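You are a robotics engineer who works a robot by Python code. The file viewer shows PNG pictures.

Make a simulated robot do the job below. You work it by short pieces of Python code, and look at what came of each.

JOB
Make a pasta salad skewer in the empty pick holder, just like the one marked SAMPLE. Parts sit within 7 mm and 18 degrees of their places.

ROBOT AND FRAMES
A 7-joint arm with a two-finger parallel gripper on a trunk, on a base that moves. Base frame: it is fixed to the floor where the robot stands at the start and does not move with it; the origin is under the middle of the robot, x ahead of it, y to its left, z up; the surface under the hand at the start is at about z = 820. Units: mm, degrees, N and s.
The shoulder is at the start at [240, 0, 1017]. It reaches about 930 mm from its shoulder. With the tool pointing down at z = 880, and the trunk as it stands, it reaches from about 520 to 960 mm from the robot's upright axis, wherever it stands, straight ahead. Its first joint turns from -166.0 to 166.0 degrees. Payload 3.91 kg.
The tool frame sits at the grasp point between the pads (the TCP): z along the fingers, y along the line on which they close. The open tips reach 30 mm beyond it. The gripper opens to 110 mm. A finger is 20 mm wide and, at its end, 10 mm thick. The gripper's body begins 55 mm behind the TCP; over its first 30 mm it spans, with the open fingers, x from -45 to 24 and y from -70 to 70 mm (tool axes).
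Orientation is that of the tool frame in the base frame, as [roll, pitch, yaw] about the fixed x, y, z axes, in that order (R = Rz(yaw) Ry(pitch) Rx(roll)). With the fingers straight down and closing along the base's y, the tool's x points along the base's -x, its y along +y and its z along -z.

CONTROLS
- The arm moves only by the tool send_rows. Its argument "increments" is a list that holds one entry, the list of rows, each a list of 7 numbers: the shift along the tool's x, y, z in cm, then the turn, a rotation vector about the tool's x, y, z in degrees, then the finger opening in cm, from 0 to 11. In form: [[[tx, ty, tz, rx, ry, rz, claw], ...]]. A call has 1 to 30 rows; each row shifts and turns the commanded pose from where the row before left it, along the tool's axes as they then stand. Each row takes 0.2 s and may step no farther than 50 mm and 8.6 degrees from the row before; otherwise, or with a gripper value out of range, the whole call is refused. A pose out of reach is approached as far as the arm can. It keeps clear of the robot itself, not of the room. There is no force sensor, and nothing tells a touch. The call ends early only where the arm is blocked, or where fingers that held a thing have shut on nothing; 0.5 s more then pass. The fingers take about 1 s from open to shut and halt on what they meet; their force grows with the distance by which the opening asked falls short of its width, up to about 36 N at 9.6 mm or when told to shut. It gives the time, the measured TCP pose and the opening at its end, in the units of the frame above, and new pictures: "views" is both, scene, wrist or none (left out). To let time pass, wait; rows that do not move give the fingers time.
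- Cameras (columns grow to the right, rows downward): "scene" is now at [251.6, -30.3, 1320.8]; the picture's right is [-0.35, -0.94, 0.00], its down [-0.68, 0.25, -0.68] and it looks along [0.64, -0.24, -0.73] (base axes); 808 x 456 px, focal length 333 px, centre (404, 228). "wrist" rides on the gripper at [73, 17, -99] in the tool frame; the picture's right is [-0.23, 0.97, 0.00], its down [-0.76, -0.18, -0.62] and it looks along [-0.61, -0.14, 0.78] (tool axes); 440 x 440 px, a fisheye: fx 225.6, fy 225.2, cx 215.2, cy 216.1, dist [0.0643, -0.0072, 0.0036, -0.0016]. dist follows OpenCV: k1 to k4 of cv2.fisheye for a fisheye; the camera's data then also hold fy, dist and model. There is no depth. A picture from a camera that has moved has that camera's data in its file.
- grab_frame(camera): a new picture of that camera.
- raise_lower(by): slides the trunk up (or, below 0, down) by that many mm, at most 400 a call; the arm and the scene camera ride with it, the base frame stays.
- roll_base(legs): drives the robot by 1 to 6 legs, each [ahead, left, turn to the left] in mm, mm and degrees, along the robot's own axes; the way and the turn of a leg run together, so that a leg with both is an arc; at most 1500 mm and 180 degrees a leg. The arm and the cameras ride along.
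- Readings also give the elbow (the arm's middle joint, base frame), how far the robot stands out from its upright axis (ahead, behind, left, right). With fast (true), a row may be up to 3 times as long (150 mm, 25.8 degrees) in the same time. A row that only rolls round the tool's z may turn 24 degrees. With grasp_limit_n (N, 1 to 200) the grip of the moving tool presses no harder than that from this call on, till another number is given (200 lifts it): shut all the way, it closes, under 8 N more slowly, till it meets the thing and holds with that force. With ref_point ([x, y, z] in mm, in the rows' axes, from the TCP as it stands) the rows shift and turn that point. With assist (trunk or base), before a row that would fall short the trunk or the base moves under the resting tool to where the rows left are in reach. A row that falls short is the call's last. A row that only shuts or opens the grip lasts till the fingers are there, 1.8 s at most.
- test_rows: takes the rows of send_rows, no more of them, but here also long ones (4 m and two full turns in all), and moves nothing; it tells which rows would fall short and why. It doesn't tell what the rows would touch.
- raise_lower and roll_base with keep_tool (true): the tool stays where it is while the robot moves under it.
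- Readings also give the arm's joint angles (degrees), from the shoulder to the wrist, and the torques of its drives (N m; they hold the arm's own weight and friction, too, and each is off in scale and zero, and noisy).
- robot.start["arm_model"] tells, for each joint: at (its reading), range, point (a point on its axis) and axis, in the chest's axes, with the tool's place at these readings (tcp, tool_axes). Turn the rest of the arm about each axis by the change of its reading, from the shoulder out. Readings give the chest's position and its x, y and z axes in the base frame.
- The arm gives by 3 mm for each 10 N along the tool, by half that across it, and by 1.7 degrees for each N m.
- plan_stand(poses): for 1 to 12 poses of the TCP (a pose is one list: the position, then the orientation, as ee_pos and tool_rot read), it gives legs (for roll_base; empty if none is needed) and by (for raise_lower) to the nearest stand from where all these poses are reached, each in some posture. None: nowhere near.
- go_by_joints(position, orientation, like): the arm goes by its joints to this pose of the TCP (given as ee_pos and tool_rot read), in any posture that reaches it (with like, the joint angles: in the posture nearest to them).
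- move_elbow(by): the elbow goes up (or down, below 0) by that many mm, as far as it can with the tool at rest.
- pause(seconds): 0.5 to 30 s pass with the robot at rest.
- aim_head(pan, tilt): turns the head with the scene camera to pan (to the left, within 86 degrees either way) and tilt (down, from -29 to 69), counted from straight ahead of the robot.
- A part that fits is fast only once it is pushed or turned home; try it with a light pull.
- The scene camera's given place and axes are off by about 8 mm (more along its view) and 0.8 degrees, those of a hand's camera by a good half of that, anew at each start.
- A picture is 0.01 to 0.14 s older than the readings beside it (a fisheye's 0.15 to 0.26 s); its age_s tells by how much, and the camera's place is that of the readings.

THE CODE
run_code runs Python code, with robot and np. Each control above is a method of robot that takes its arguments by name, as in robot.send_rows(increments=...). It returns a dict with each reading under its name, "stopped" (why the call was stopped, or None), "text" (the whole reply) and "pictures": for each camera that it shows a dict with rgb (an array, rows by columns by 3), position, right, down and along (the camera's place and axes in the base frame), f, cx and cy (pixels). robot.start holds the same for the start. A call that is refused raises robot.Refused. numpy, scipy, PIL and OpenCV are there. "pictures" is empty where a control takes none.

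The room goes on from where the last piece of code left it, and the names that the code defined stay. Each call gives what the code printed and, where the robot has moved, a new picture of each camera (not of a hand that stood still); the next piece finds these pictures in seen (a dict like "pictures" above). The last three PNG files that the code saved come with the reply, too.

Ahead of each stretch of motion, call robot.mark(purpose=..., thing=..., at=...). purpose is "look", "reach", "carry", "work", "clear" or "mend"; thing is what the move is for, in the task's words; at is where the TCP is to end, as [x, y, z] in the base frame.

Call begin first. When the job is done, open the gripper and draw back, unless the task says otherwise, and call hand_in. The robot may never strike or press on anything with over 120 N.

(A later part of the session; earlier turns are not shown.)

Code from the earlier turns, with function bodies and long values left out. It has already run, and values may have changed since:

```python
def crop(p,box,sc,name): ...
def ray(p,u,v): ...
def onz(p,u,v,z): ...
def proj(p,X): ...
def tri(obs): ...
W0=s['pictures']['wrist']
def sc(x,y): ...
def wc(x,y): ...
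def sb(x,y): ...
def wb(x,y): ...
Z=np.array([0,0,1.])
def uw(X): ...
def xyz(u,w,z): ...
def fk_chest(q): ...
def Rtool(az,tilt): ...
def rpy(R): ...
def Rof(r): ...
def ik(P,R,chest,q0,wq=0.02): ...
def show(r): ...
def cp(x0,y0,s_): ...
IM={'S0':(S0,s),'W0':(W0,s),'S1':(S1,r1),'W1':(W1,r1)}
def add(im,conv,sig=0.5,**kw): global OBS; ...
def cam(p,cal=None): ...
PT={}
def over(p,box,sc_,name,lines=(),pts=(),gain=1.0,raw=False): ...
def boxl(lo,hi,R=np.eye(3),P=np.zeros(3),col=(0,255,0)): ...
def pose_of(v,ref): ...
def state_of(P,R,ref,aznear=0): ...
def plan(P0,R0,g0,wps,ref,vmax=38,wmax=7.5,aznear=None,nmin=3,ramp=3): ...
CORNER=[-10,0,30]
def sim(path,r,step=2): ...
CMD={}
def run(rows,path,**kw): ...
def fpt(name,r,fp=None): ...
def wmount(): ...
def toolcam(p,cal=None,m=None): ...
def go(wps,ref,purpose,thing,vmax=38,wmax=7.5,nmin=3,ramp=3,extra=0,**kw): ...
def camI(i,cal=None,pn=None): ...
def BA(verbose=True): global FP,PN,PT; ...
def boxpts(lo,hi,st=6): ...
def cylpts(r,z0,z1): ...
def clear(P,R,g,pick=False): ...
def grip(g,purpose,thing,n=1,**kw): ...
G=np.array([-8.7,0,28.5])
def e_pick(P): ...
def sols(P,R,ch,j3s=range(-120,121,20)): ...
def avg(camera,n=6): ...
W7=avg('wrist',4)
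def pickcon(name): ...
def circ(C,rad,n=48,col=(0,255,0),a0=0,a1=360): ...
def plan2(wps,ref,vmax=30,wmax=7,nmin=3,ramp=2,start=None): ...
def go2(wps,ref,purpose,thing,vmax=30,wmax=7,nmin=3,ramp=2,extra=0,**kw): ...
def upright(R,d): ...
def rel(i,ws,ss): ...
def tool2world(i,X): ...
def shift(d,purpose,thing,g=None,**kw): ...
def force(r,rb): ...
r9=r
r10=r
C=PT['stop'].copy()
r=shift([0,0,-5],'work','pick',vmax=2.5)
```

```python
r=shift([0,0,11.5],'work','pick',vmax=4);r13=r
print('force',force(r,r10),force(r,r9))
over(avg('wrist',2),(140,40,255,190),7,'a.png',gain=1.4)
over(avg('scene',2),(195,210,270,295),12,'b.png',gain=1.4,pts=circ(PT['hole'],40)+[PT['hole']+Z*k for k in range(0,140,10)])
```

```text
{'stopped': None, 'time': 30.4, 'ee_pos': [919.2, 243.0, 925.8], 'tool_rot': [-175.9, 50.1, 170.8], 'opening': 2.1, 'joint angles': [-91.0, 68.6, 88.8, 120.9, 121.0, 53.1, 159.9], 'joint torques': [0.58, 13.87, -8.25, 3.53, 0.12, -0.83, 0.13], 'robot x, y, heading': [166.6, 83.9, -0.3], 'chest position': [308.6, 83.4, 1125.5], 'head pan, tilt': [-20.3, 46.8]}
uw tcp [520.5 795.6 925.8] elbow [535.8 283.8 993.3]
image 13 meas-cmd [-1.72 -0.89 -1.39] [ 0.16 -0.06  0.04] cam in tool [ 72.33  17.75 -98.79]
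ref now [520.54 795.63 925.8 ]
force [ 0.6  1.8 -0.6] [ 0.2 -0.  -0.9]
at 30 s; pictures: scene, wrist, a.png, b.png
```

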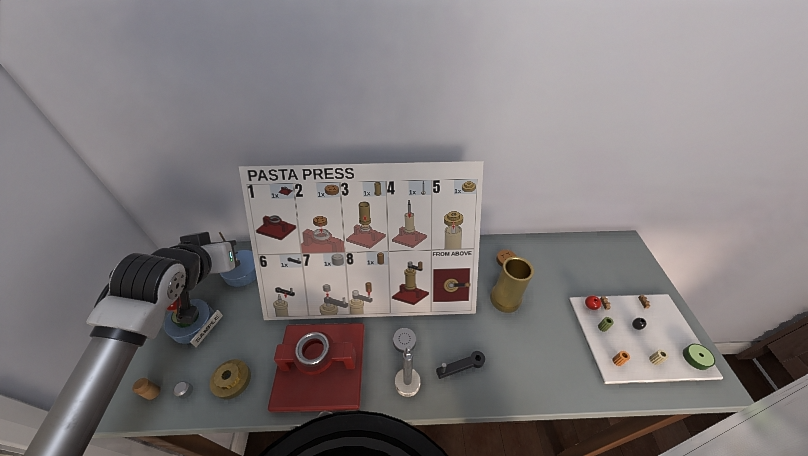

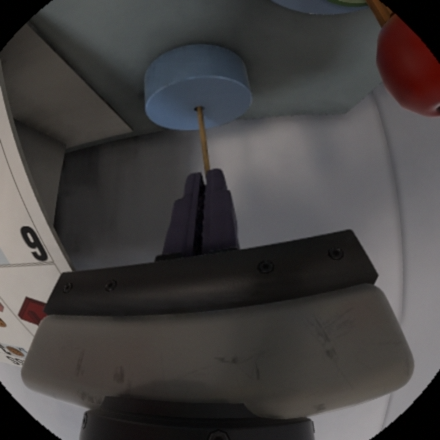

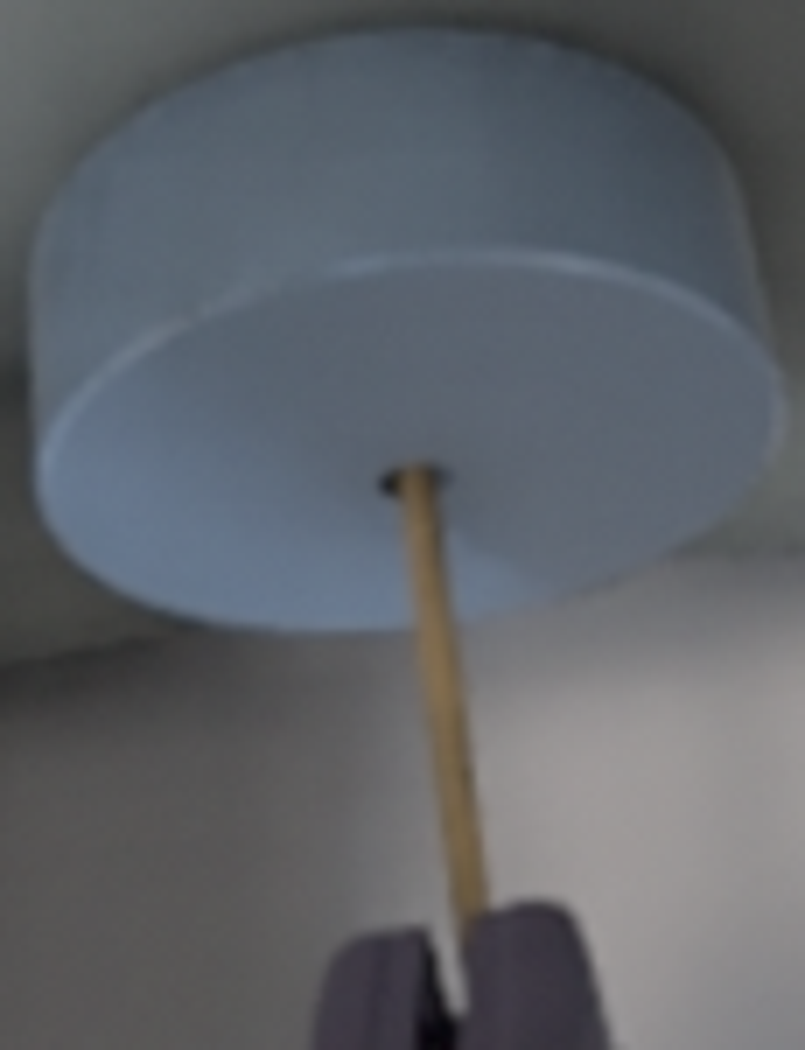

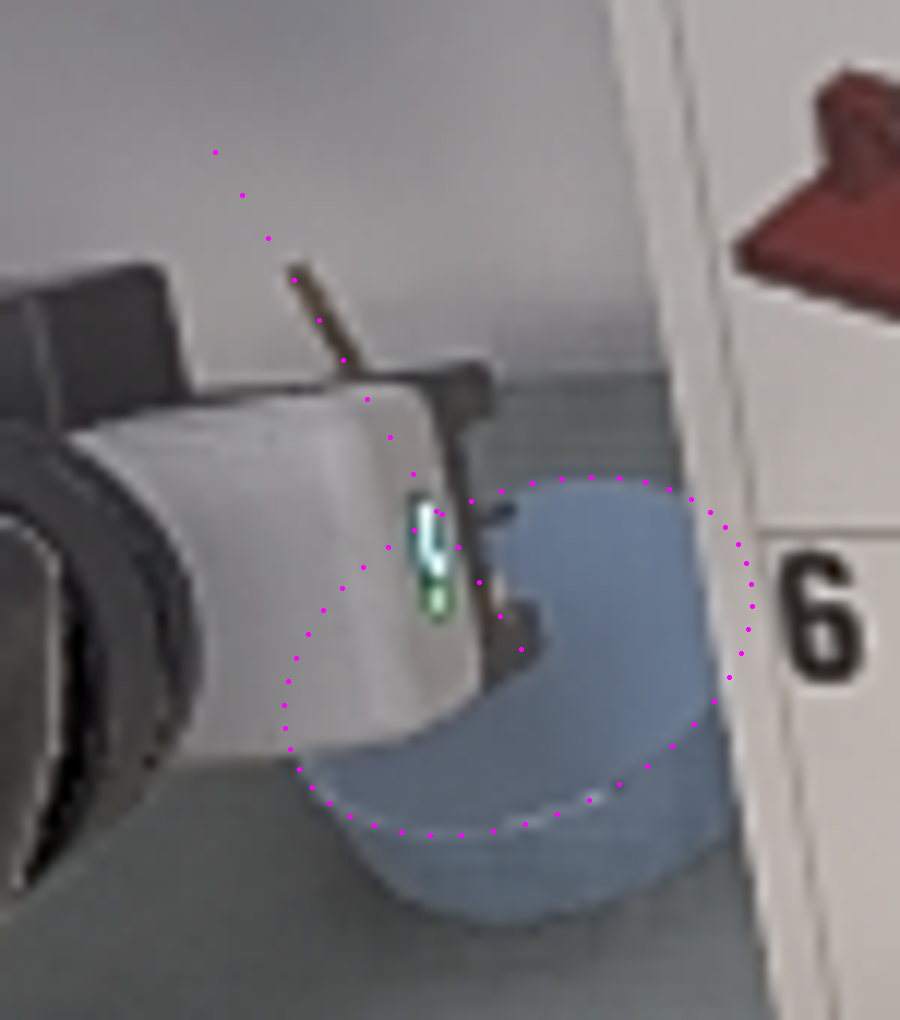

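```python
def line_ray(A,d,c,px):
    o,v=ray(c,*px);M=np.column_stack([d,-v]);t=np.linalg.lstsq(M,o-A,rcond=None)[0];return t[0],np.linalg.norm(A+d*t[0]-o-v*t[1])
tc=toolcam(W0);d=PT['T_tip8']-G;Lp=np.linalg.norm(d);d/=Lp;c7=cp(140,40,7)
for k,px in((9,cp(140,15,9)(508,643)),(10,c7(407,430)),(11,c7(411,490)),(12,c7(418,501)),(13,c7(415,479))):
    t,e=line_ray(G,d,tc,px);rr=IM['W%d'%k][1];print(k,'depth',round(Lp-t,2),round(e,2),'tip by readings',uw(np.array(rr['ee_pos'])+Rof(rr)@PT['T_tip8']),uw(tool2world('W%d'%k,PT['T_tip8'])))
c=cp(150,280,12);SC=onz(camI('S2'),*c(446,452),PT['hole'][2]);print('sample',uw(SC),line_ray(SC,Z,camI('S2'),c(111,117)),line_ray(SC,Z,camI('W7'),cp(0,0,3.4)(1133,77)))
c=cp(195,210,12)
for k,px in((8,(230,152)),(9,(247,201)),(10,(286,264)),(11,(301,288)),(12,(310,288)),(13,(296,270))): print(k,line_ray(PT['hole'],Z,camI('S8'),c(*px)))
over(camI('S2'),(150,280,230,355),12,'a.png',gain=1.3,raw=True,pts=circ(SC,40)+circ(SC+15*Z,21,24)+[SC+Z*k for k in range(0,120,10)])
over(camI('W7')|{'rgb':W7['rgb']},(285,0,355,50),14,'b.png',gain=1.3,raw=True,pts=[SC+Z*k for k in range(60,120,10)])
over(camI('W11'),(250,0,440,150),5,'c.png',gain=1.4,raw=True,pts=circ(SC,40)+circ(SC+15*Z,21,24)+[SC+Z*k for k in range(0,120,10)])
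```

```text
9 depth -0.15 0.17 tip by readings [522.7 824.1 848.7] [523.4 823.9 848.1]
10 depth 13.86 0.32 tip by readings [524.2 824.2 832.2] [523.5 824.4 833.7]
11 depth 21.42 0.7 tip by readings [524.6 825.7 826.8] [523.8 825.2 826. ]
12 depth 22.87 0.11 tip by readings [522.9 826.6 824.2] [522.4 825.7 823.8]
13 depth 20.13 0.13 tip by readings [522.9 823.7 827.4] [523.6 823.5 828.4]
sample [583.1 700.1 847.5] (np.float64(98.0176690582321), np.float64(0.005082722709782617)) (np.float64(97.46989329715086), np.float64(0.10611948551773484))
8 (np.float64(129.4669036069945), np.float64(1.4944285269987287))
9 (np.float64(119.27430345394572), np.float64(0.08122426407831858))
10 (np.float64(104.34129100153481), np.float64(0.038769529741373))
11 (np.float64(98.50259451564841), np.float64(0.004371670252299201))
12 (np.float64(97.69671475758389), np.float64(1.1211183408654344))
13 (np.float64(102.33689030268523), np.float64(0.7470541327216307))
at 30 s; pictures: a.png, b.png, c.png
```

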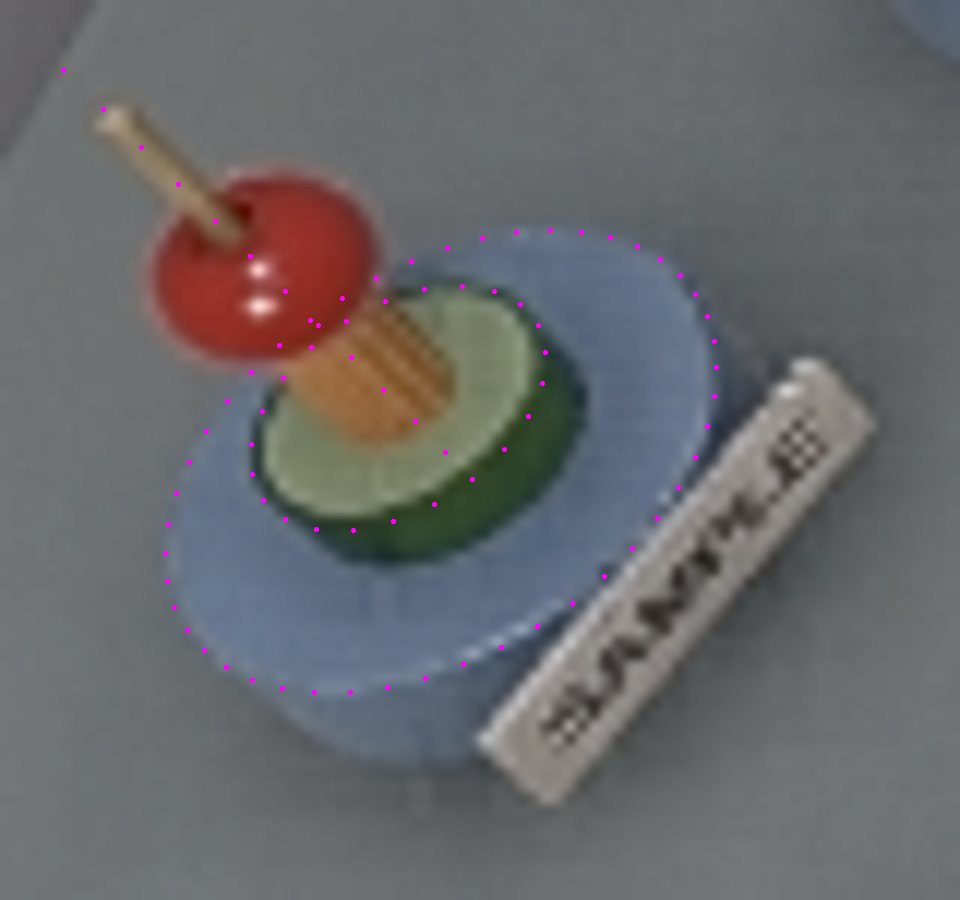

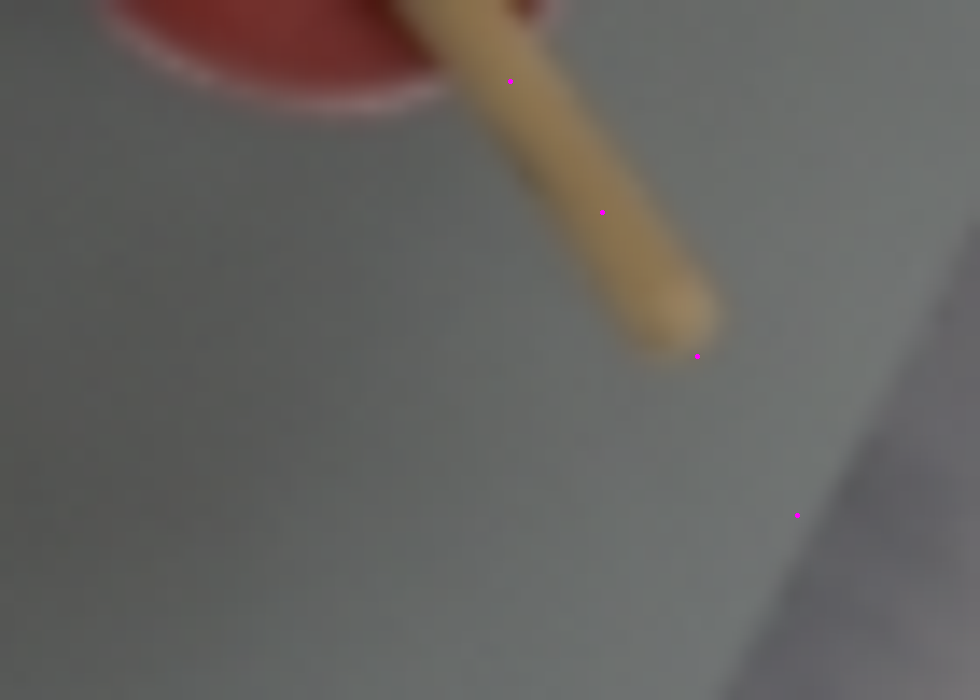

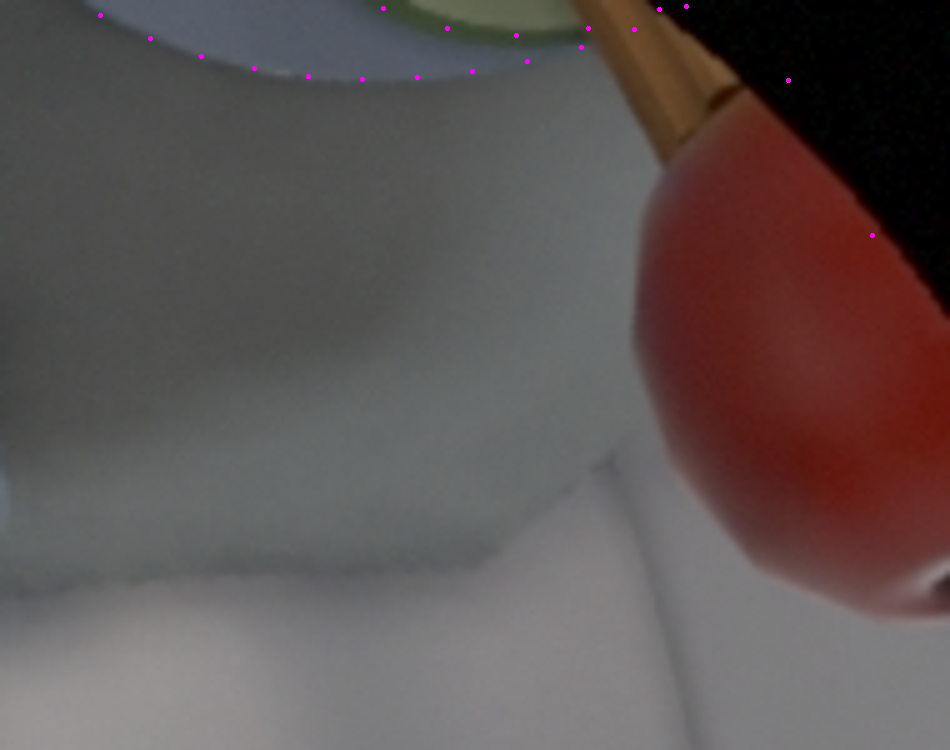

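```python
r=shift([0,0,23],'work','pick',vmax=7,grasp_limit_n=34);r14=r
print('force',force(r,r10),force(r,r9))
over(avg('wrist',2),(140,15,255,125),9,'a.png',gain=1.4)
over(avg('scene',2),(195,210,270,295),12,'b.png',gain=1.4,pts=circ(PT['hole'],40)+[PT['hole']+Z*k for k in range(0,140,10)])
```

```text
{'stopped': None, 'time': 31.9, 'ee_pos': [919.9, 241.9, 949.2], 'tool_rot': [-175.9, 50.1, 170.8], 'opening': 2.1, 'joint angles': [-90.3, 70.1, 85.8, 121.6, 118.7, 55.2, 159.3], 'joint torques': [1.02, 13.52, -7.94, 3.28, 0.29, -0.88, 0.01], 'robot x, y, heading': [166.6, 83.9, -0.3], 'chest position': [308.3, 83.8, 1125.3], 'head pan, tilt': [-20.3, 46.8]}
uw tcp [519.7 796.6 949.2] elbow [ 540.5  288.5 1005.2]
image 14 meas-cmd [-2.54  0.12 -0.99] [ 0.16 -0.06  0.04] cam in tool [ 73.96  17.6  -98.7 ]
ref now [519.71 796.64 949.2 ]
force [ 0.3 -0.1  0.4] [ 0.  -1.9  0.1]
at 32 s; pictures: scene, wrist, a.png, b.png
```

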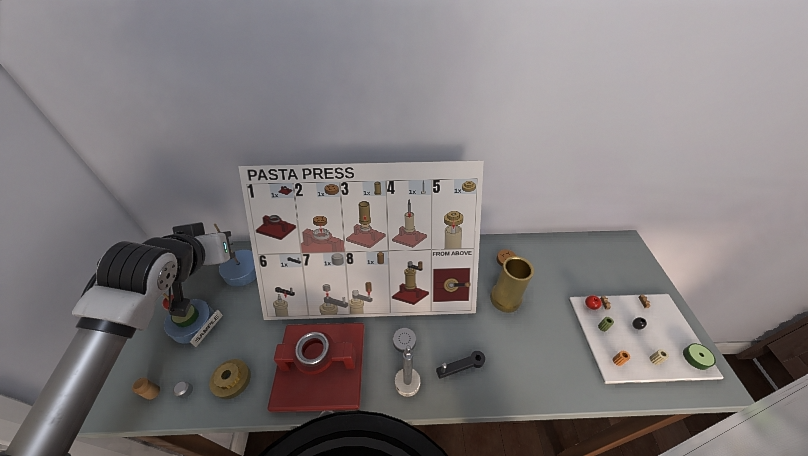

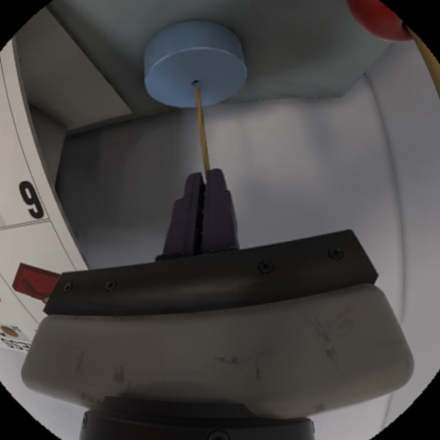

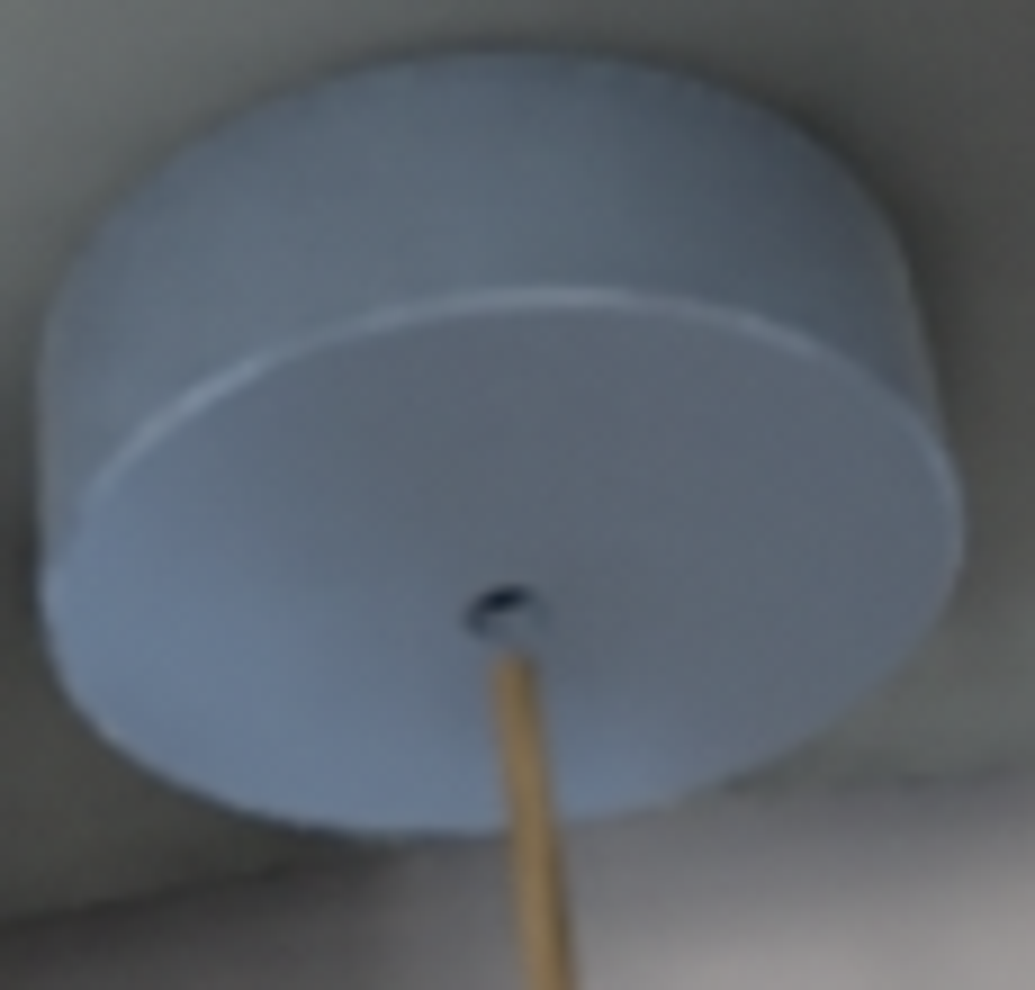

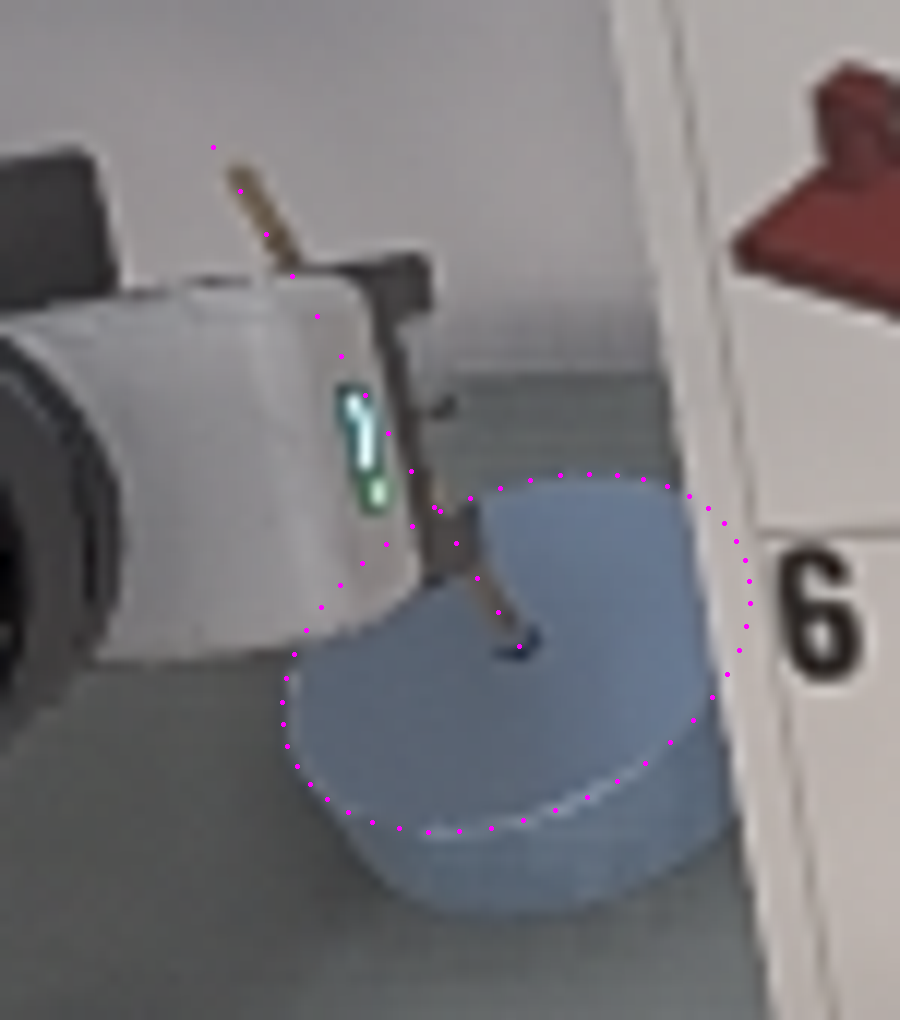

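```python
r=shift([[0,0,-26],[1.6,-1.2,-39]],'work','pick',vmax=4.5);r15=r
print('force',force(r,r10),force(r,r9))
over(avg('wrist',2),(140,40,255,190),7,'a.png',gain=1.4)
over(avg('scene',2),(195,210,270,295),12,'b.png',gain=1.4,pts=circ(PT['hole'],40)+[PT['hole']+Z*k for k in range(0,140,10)])
```

```text
{'stopped': None, 'time': 34.5, 'ee_pos': [918.2, 244.5, 920.9], 'tool_rot': [-176.0, 52.0, 170.6], 'opening': 2.1, 'joint angles': [-92.3, 70.2, 91.6, 121.2, 122.0, 48.4, 158.9], 'joint torques': [-0.22, 11.17, 1.83, -0.4, -0.59, 2.84, 0.07], 'robot x, y, heading': [166.6, 83.9, -0.3], 'chest position': [306.3, 84.2, 1125.0], 'head pan, tilt': [-20.3, 46.8]}
uw tcp [521.6 794.2 920.9] elbow [ 538.5  273.  1002.4]
image 15 meas-cmd [-2.21 -1.11  9.71] [-1.71  0.31 -0.08] cam in tool [ 73.53  15.26 -99.  ]
ref now [521.64 794.2  920.9 ]
force [-0.1  2.9 19.3] [-0.5  1.  19.1]
at 35 s; pictures: scene, wrist, a.png, b.png
```

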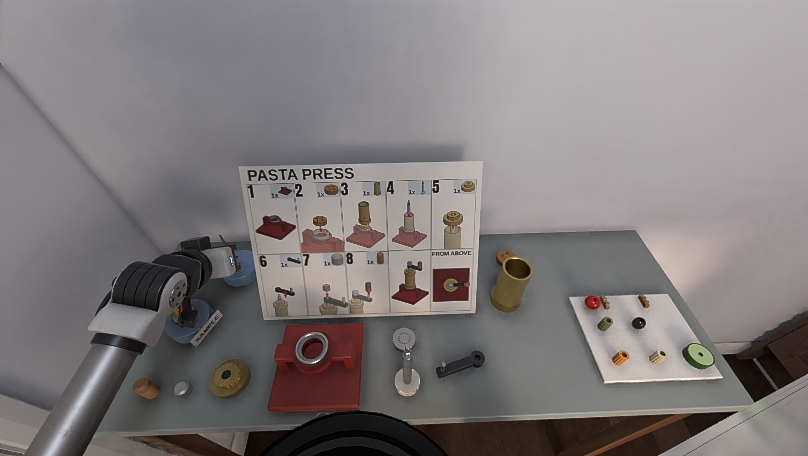

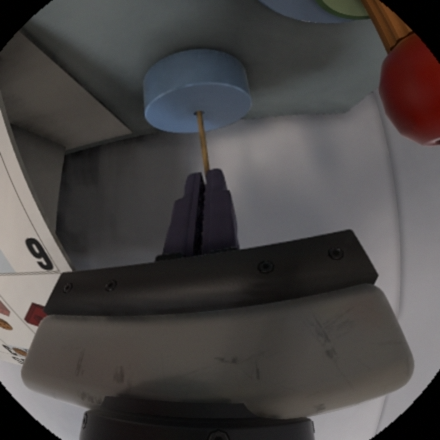

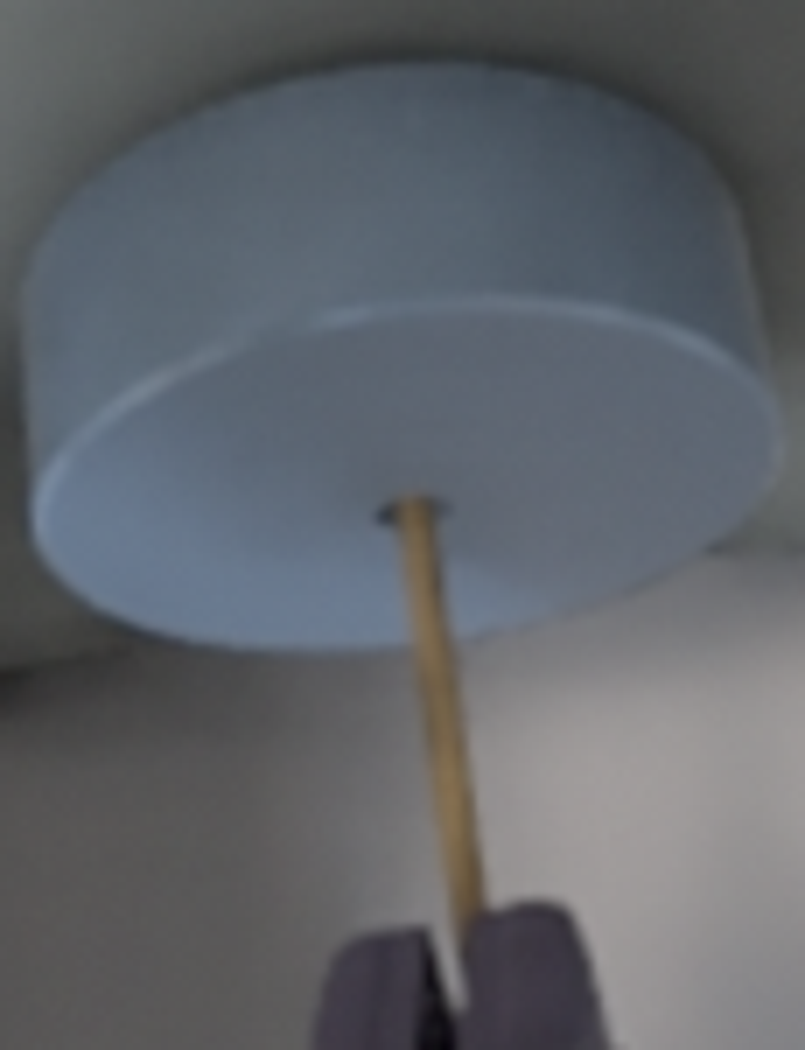

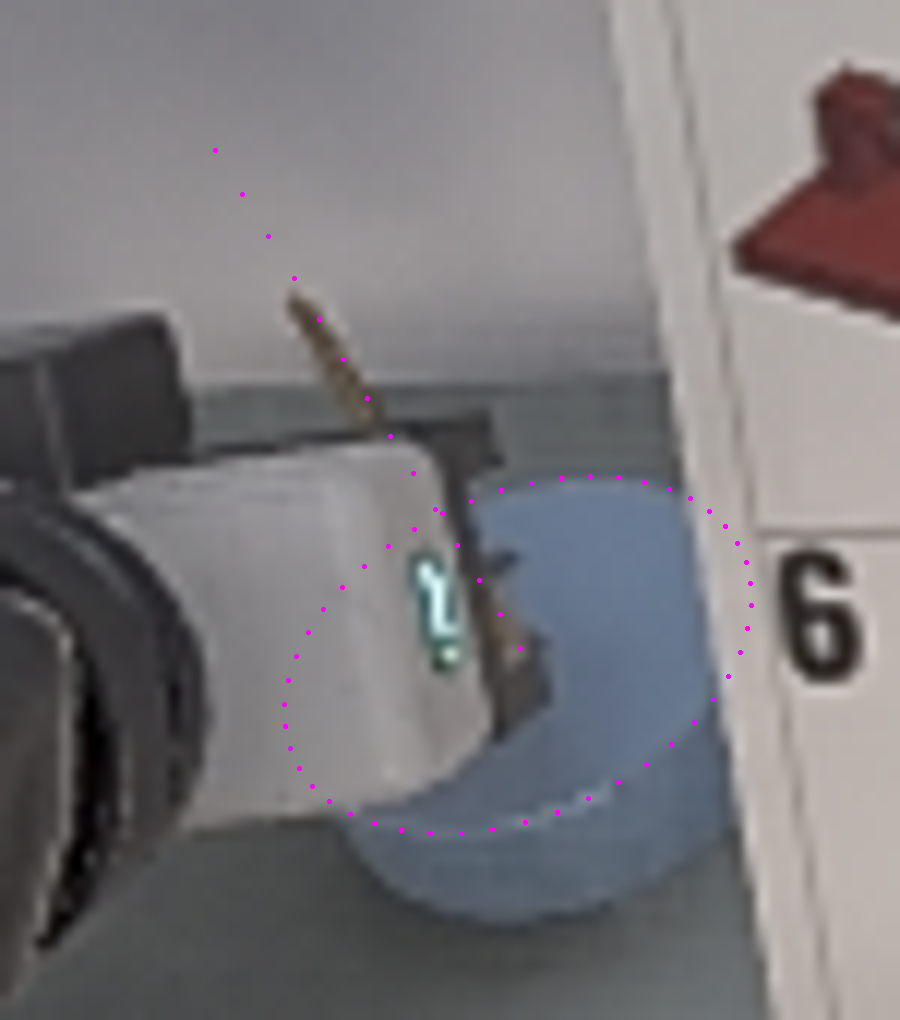

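```python
r=shift([-1.6,1.2,11.0],'work','pick',vmax=4);print('force',force(r,r10),force(r,r9));Wa=avg('wrist',2)
r=shift([0,0,3],'work','pick',vmax=2,nmin=2);print('force',force(r,r10),force(r,r9));Wb=avg('wrist',2)
over(Wa,(140,40,255,190),7,'a.png',gain=1.4);over(Wb,(140,40,255,190),7,'b.png',gain=1.4)
over(avg('scene',2),(195,210,270,295),12,'c.png',gain=1.4,pts=circ(PT['hole'],40)+[PT['hole']+Z*k for k in range(0,140,10)])
```

```text
{'stopped': None, 'time': 35.8, 'ee_pos': [920.7, 244.0, 922.4], 'tool_rot': [-176.0, 49.9, 170.7], 'opening': 1.9, 'joint angles': [-91.0, 71.5, 90.9, 120.7, 120.9, 50.2, 158.0], 'joint torques': [1.36, 13.75, -8.27, 3.23, -0.02, -0.81, 0.01], 'robot x, y, heading': [166.6, 83.9, -0.3], 'chest position': [307.6, 85.1, 1125.2], 'head pan, tilt': [-20.3, 46.8]}
uw tcp [522.  796.7 922.4] elbow [ 544.6  283.  1007.7]
image 16 meas-cmd [-0.3   0.22  0.21] [ 0.37 -0.02  0.02] cam in tool [ 74.25  16.41 -97.63]
ref now [521.96 796.73 922.4 ]
force [ 0.3 -0.7  0. ] [-0.  -2.5 -0.2]
{'stopped': None, 'time': 36.7, 'ee_pos': [920.0, 243.4, 924.6], 'tool_rot': [-176.1, 50.0, 170.6], 'opening': 2.0, 'joint angles': [-91.0, 71.7, 90.6, 120.9, 120.8, 50.5, 157.8], 'joint torques': [1.28, 13.7, -8.39, 4.05, 0.07, -0.97, 0.04], 'robot x, y, heading': [166.6, 83.9, -0.3], 'chest position': [307.6, 85.1, 1125.3], 'head pan, tilt': [-20.3, 46.8]}
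uw tcp [521.2 796.3 924.6] elbow [ 542.5  281.6 1009.5]
image 17 meas-cmd [-1.09 -0.26 -0.59] [ 0.28  0.05 -0.01] cam in tool [ 73.82  17.66 -97.02]
ref now [521.17 796.26 924.6 ]
force [ 1.5  1.  -1.1] [ 1.1 -0.8 -1.3]
at 37 s; pictures: scene, wrist, a.png, b.png, c.png
```

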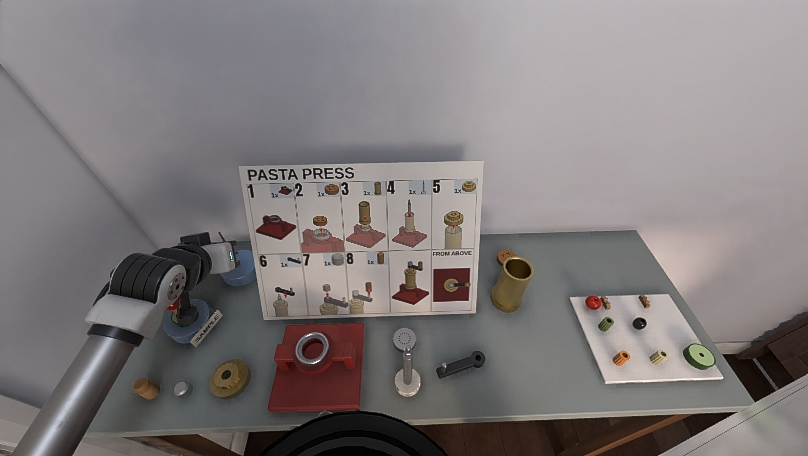

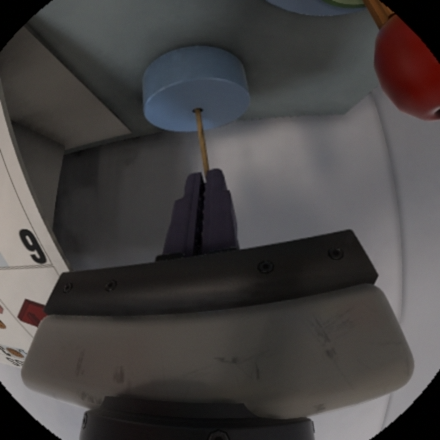

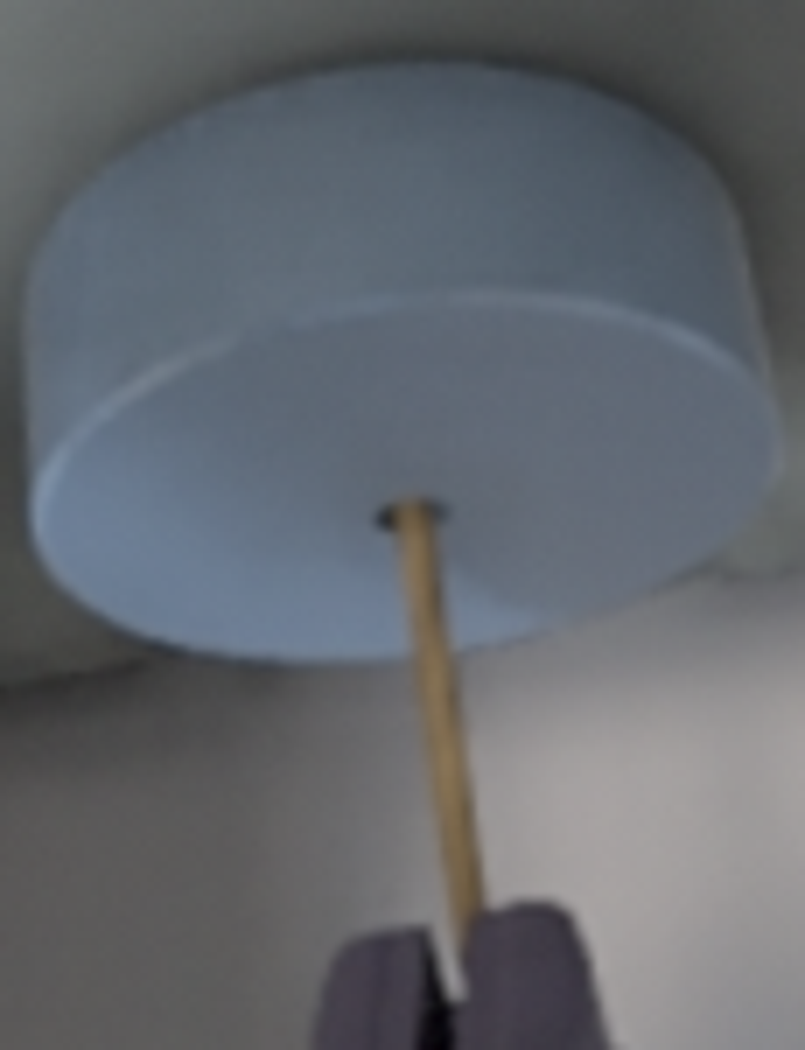

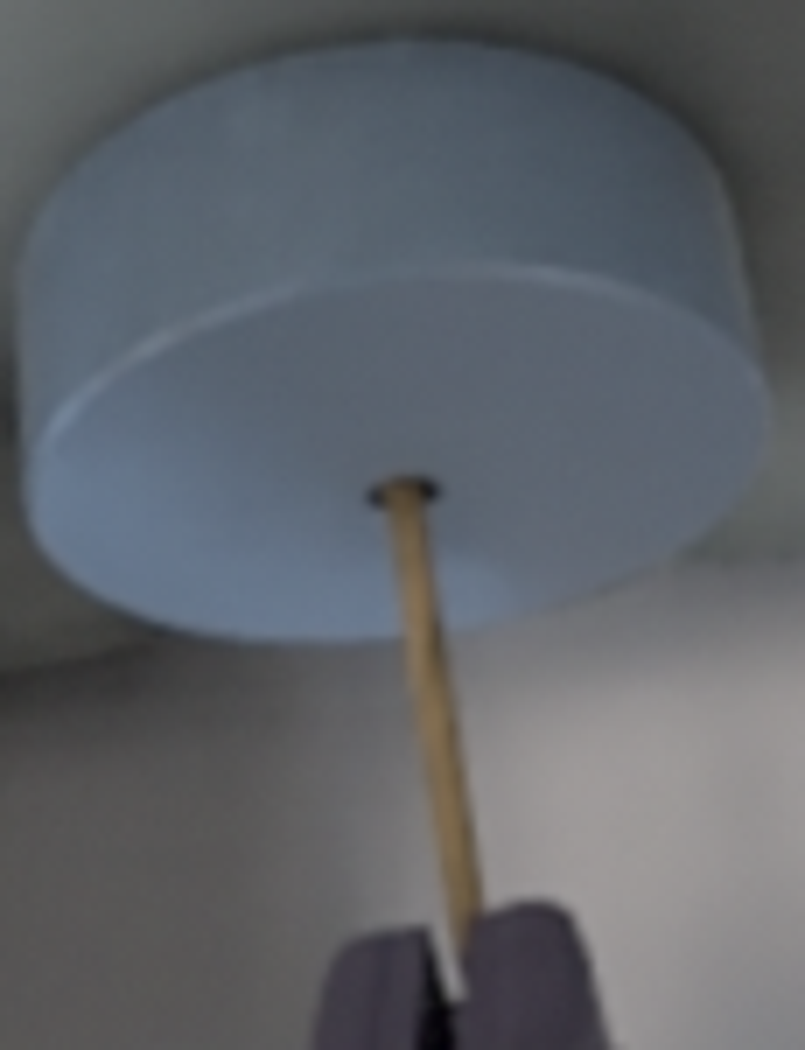

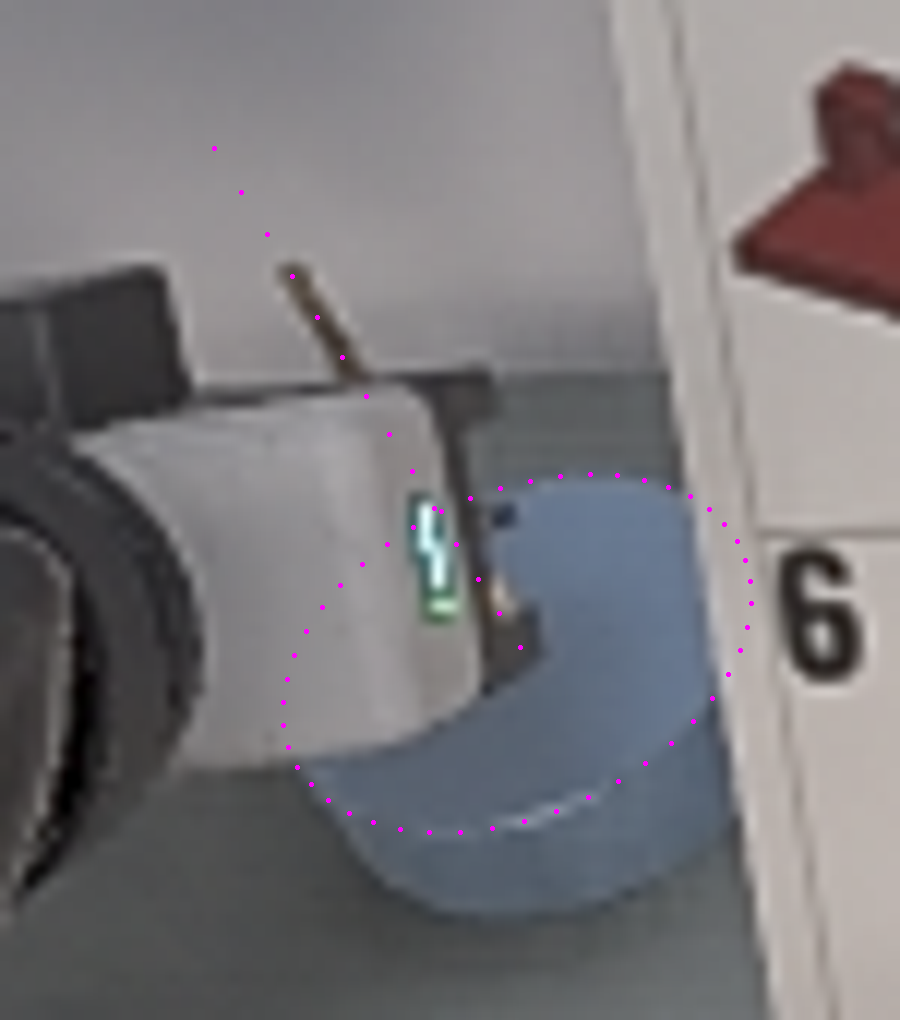

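```python
r=shift([0,0,-6],'work','pick',vmax=3);print('force',force(r,r10),force(r,r9))
r=grip(18,'clear','pick')
st=state_of(CMD['P'],CMD['R'],CORNER,186);print(st)
r=go([[st[0]-2,st[1]-16,st[2]+14,186,-50,18],[515,792,965,187,-48,24]],CORNER,'clear','pick',vmax=20,ramp=2)
Wx=avg('wrist',3);Sx=avg('scene',3)
over(Wx,(140,15,280,190),6,'a.png',gain=1.4,pts=[PT['hole']+Z*k for k in range(0,110,10)])
over(Sx,(195,210,270,295),12,'b.png',gain=1.4,pts=circ(PT['hole'],40)+[PT['hole']+Z*k for k in range(0,110,10)])
```

```text
{'stopped': None, 'time': 37.7, 'ee_pos': [920.0, 244.1, 920.9], 'tool_rot': [-176.1, 50.6, 170.7], 'opening': 2.0, 'joint angles': [-91.3, 71.2, 91.2, 120.8, 121.4, 49.6, 158.1], 'joint torques': [0.32, 12.17, -4.58, 2.8, -0.14, 0.07, 0.09], 'robot x, y, heading': [166.6, 83.9, -0.3], 'chest position': [307.1, 85.0, 1125.5], 'head pan, tilt': [-20.3, 46.8]}
uw tcp [521.8 796.  920.9] elbow [ 540.6  282.3 1007.4]
image 18 meas-cmd [-0.42 -0.48  1.71] [-0.31  0.15  0.09] cam in tool [ 72.33  16.97 -97.63]
ref now [521.83 796.04 920.9 ]
force [1.3 2.7 6.1] [0.9 0.8 5.9]
{'stopped': None, 'time': 38.8, 'ee_pos': [921.9, 243.8, 917.7], 'tool_rot': [-176.3, 50.0, 170.5], 'opening': 18.1, 'joint angles': [-91.2, 71.2, 91.4, 120.7, 121.5, 49.8, 158.1], 'joint torques': [1.06, 13.06, -8.17, 3.01, 0.21, -0.84, 0.07], 'robot x, y, heading': [166.6, 83.9, -0.3], 'chest position': [307.6, 85.1, 1125.3], 'head pan, tilt': [-20.3, 46.8]}
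uw tcp [522.1 797.9 917.7] elbow [ 542.3  283.9 1006.9]
image 19 meas-cmd [-0.11  1.42 -1.49] [0.3  0.18 0.05] cam in tool [ 74.42  16.71 -99.  ]
[524.8 825.9 907.7 186.  -50.4]
{'stopped': None, 'time': 40.3, 'ee_pos': [884.9, 244.3, 977.5], 'tool_rot': [-179.7, 48.0, 169.0], 'opening': 24.2, 'joint angles': [-94.0, 77.3, 85.3, 128.0, 116.4, 57.0, 154.2], 'joint torques': [0.26, 13.77, -8.38, 2.2, 0.24, -0.87, 0.12], 'robot x, y, heading': [166.7, 83.9, -0.3], 'chest position': [307.6, 85.0, 1125.3], 'head pan, tilt': [-20.3, 46.8]}
uw tcp [510.9 762.7 977.5] elbow [ 548.   260.7 1050.8]
image 20 meas-cmd [-0.52 -0.56 -0.14] [-0.03 -0.2   0.16] cam in tool [ 71.86  16.64 -97.38]
ref now [514.52 791.43 964.86 187.16 -48.  ]
at 40 s; pictures: scene, wrist, a.png, b.png
```

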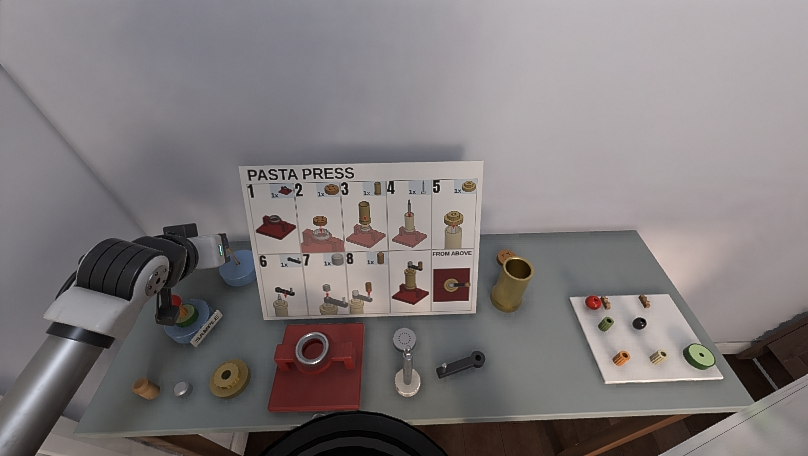

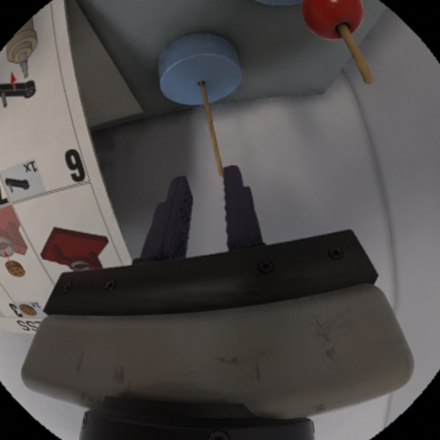

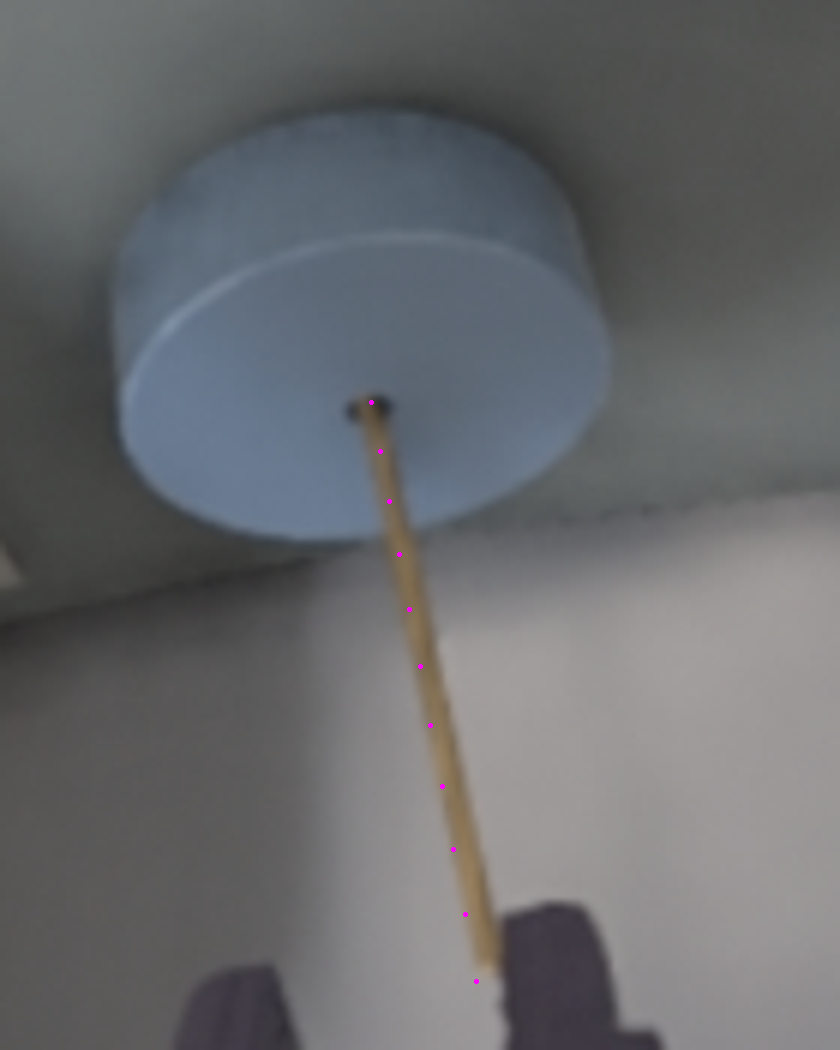

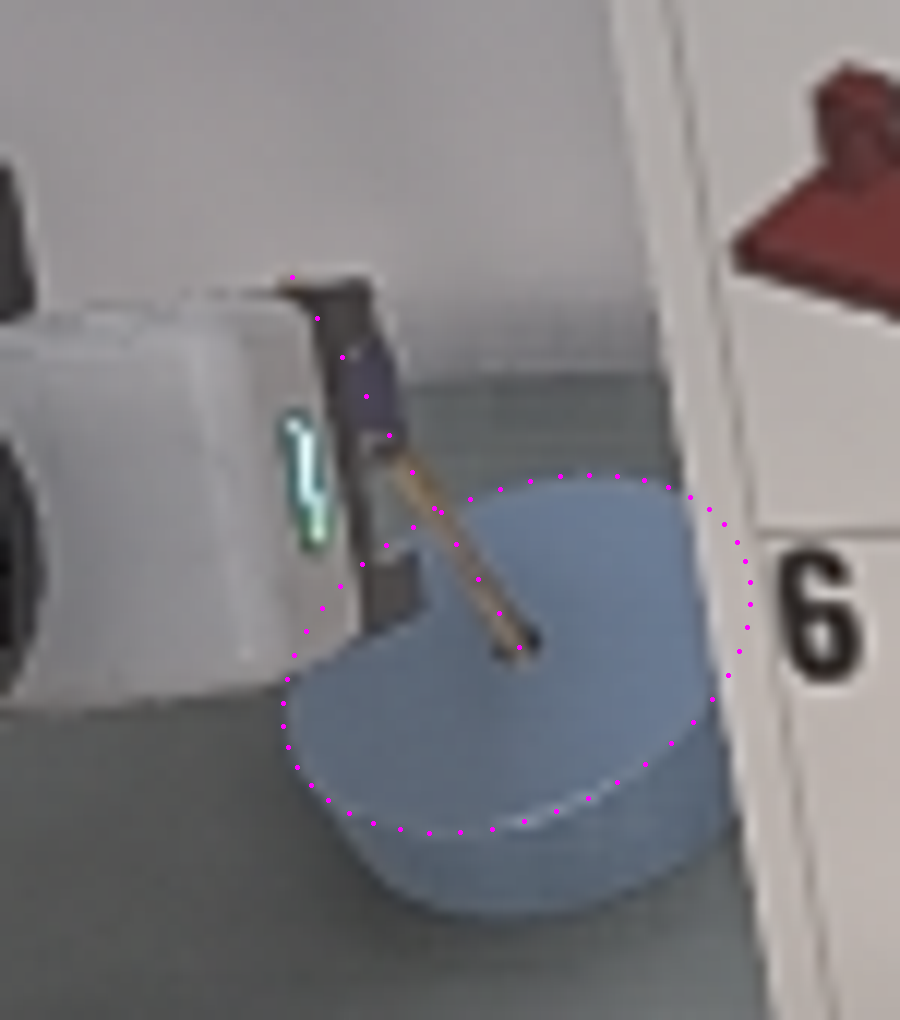

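```python
add('W20',cp(140,15,6),0.4,hole=(369,408))
TL=30.5;ht=np.array([np.cos(np.radians(TL)),0,np.sin(np.radians(TL))]);ut=np.array([ht[2],0,-ht[0]])
Bc=np.array(CORNER)+5*ht-2.5*ut
wps=[[455,760,1030,197,-36,32],[170,722,1072,250,-2,45],[-170,650,1000,300,22,58],[-353.6,589,872,325,TL,58]]
rows,path=plan(CMD['P'],CMD['R'],CMD['g'],wps,Bc,vmax=44,wmax=8.2,ramp=3)
t=robot.test_rows(increments=[rows])['text'];print(len(rows),np.linalg.norm(np.array(rows)[:,:3],axis=1).max(),t)
cl=[min(min(v) for v in clear(P,R,g_,True).values()) for P,R,g_ in path];print(cl)
sim(path,r,4)
if t.startswith('every') and min(cl)>25:
    robot.mark(purpose='reach',thing='cucumber slice',at=[round(float(a),1) for a in path[-1][0]])
    r=run(rows,path)
    over(IM['W21'][0],(60,40,340,300),4,'a.png',pts=[PT[k] for k in('cuc','orange','cream','green','tomh','tom','olh','tFR','tBR','tBL','tFL')])
    over(avg('scene',3),(195,210,270,295),12,'b.png',gain=1.4,pts=circ(PT['hole'],40)+[PT['hole']+Z*k for k in range(0,110,10)])
```

```text
26 4.370166106038082 every row is in reach
[30, 26, 45, 57, 64, 68, 71, 73, 75, 78, 81, 84, 87, 90, 93, 103, 123, 150, 180, 209, 237, 264, 279, 292, 302, 305]
0 [-93.2  78.7  84.1 128.9 115.4  59.1 152.3] 0.0 el [ 551.1  262.6 1058.4] wr [ 486.   611.6 1127.9] tcp [506.2 759.6 987.4]
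4 [-77.4 100.2  70.  135.   94.5  86.2 111.5] 0.0 el [ 562.9  357.4 1201.2] wr [ 347.8  643.3 1254.7] tcp [ 391.3  729.1 1073.6]
8 [-54.3 114.4  70.4 126.7  69.2  94.   67.9] 0.0 el [ 507.7  488.  1284.7] wr [ 217.3  702.9 1302.1] tcp [ 248.6  725.6 1100.8]
12 [-36.2 121.   74.8 122.6  54.1  81.2  27.9] 0.0 el [ 437.1  563.7 1318.8] wr [ 106.9  710.8 1306.6] tcp [  91.9  708.5 1102.1]
16 [-14.9 124.   82.9 124.6  62.6  61.1 -17.3] 0.0 el [ 342.3  626.7 1330.3] wr [ -12.   658.7 1264.6] tcp [ -66.5  674.1 1067.6]
20 [ 17.9 123.3  99.3 119.1  88.9  56.3 -70.5] 0.0 el [ 176.9  664.3 1318.2] wr [-151.2  575.8 1194.1] tcp [-219.5  628.8 1008.2]
24 [  47.4  111.4  114.5  101.9  105.5   64.9 -100.9] 0.0 el [  16.3  642.3 1243.2] wr [-278.6  499.2 1090.2] tcp [-339.3  582.8  913.1]
25 [  49.1  110.3  115.2  100.2  106.1   65.4 -102.1] 0.0 el [   6.6  638.4 1236.2] wr [-287.3  494.3 1082.1] tcp [-346.9  579.5  905.4]
{'stopped': None, 'time': 45.9, 'ee_pos': [441.3, -514.1, 904.1], 'tool_rot': [180.0, -30.5, -53.4], 'opening': 59.1, 'joint angles': [45.3, 101.0, 105.8, 99.9, 113.1, 74.8, -98.3], 'joint torques': [0.19, 18.43, -8.19, -0.51, 0.65, -0.09, 0.13], 'robot x, y, heading': [166.6, 83.9, -0.3], 'chest position': [307.5, 85.1, 1125.2], 'head pan, tilt': [-20.3, 46.8]}
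uw tcp [-348.7  580.9  904.1] elbow [  15.6  662.5 1183.3]
image 21 meas-cmd [-1.72  1.44 -1.32] [ 0.   -0.   -0.01] cam in tool [  74.94   16.86 -100.35]
at 46 s; pictures: scene, wrist, a.png, b.png
```

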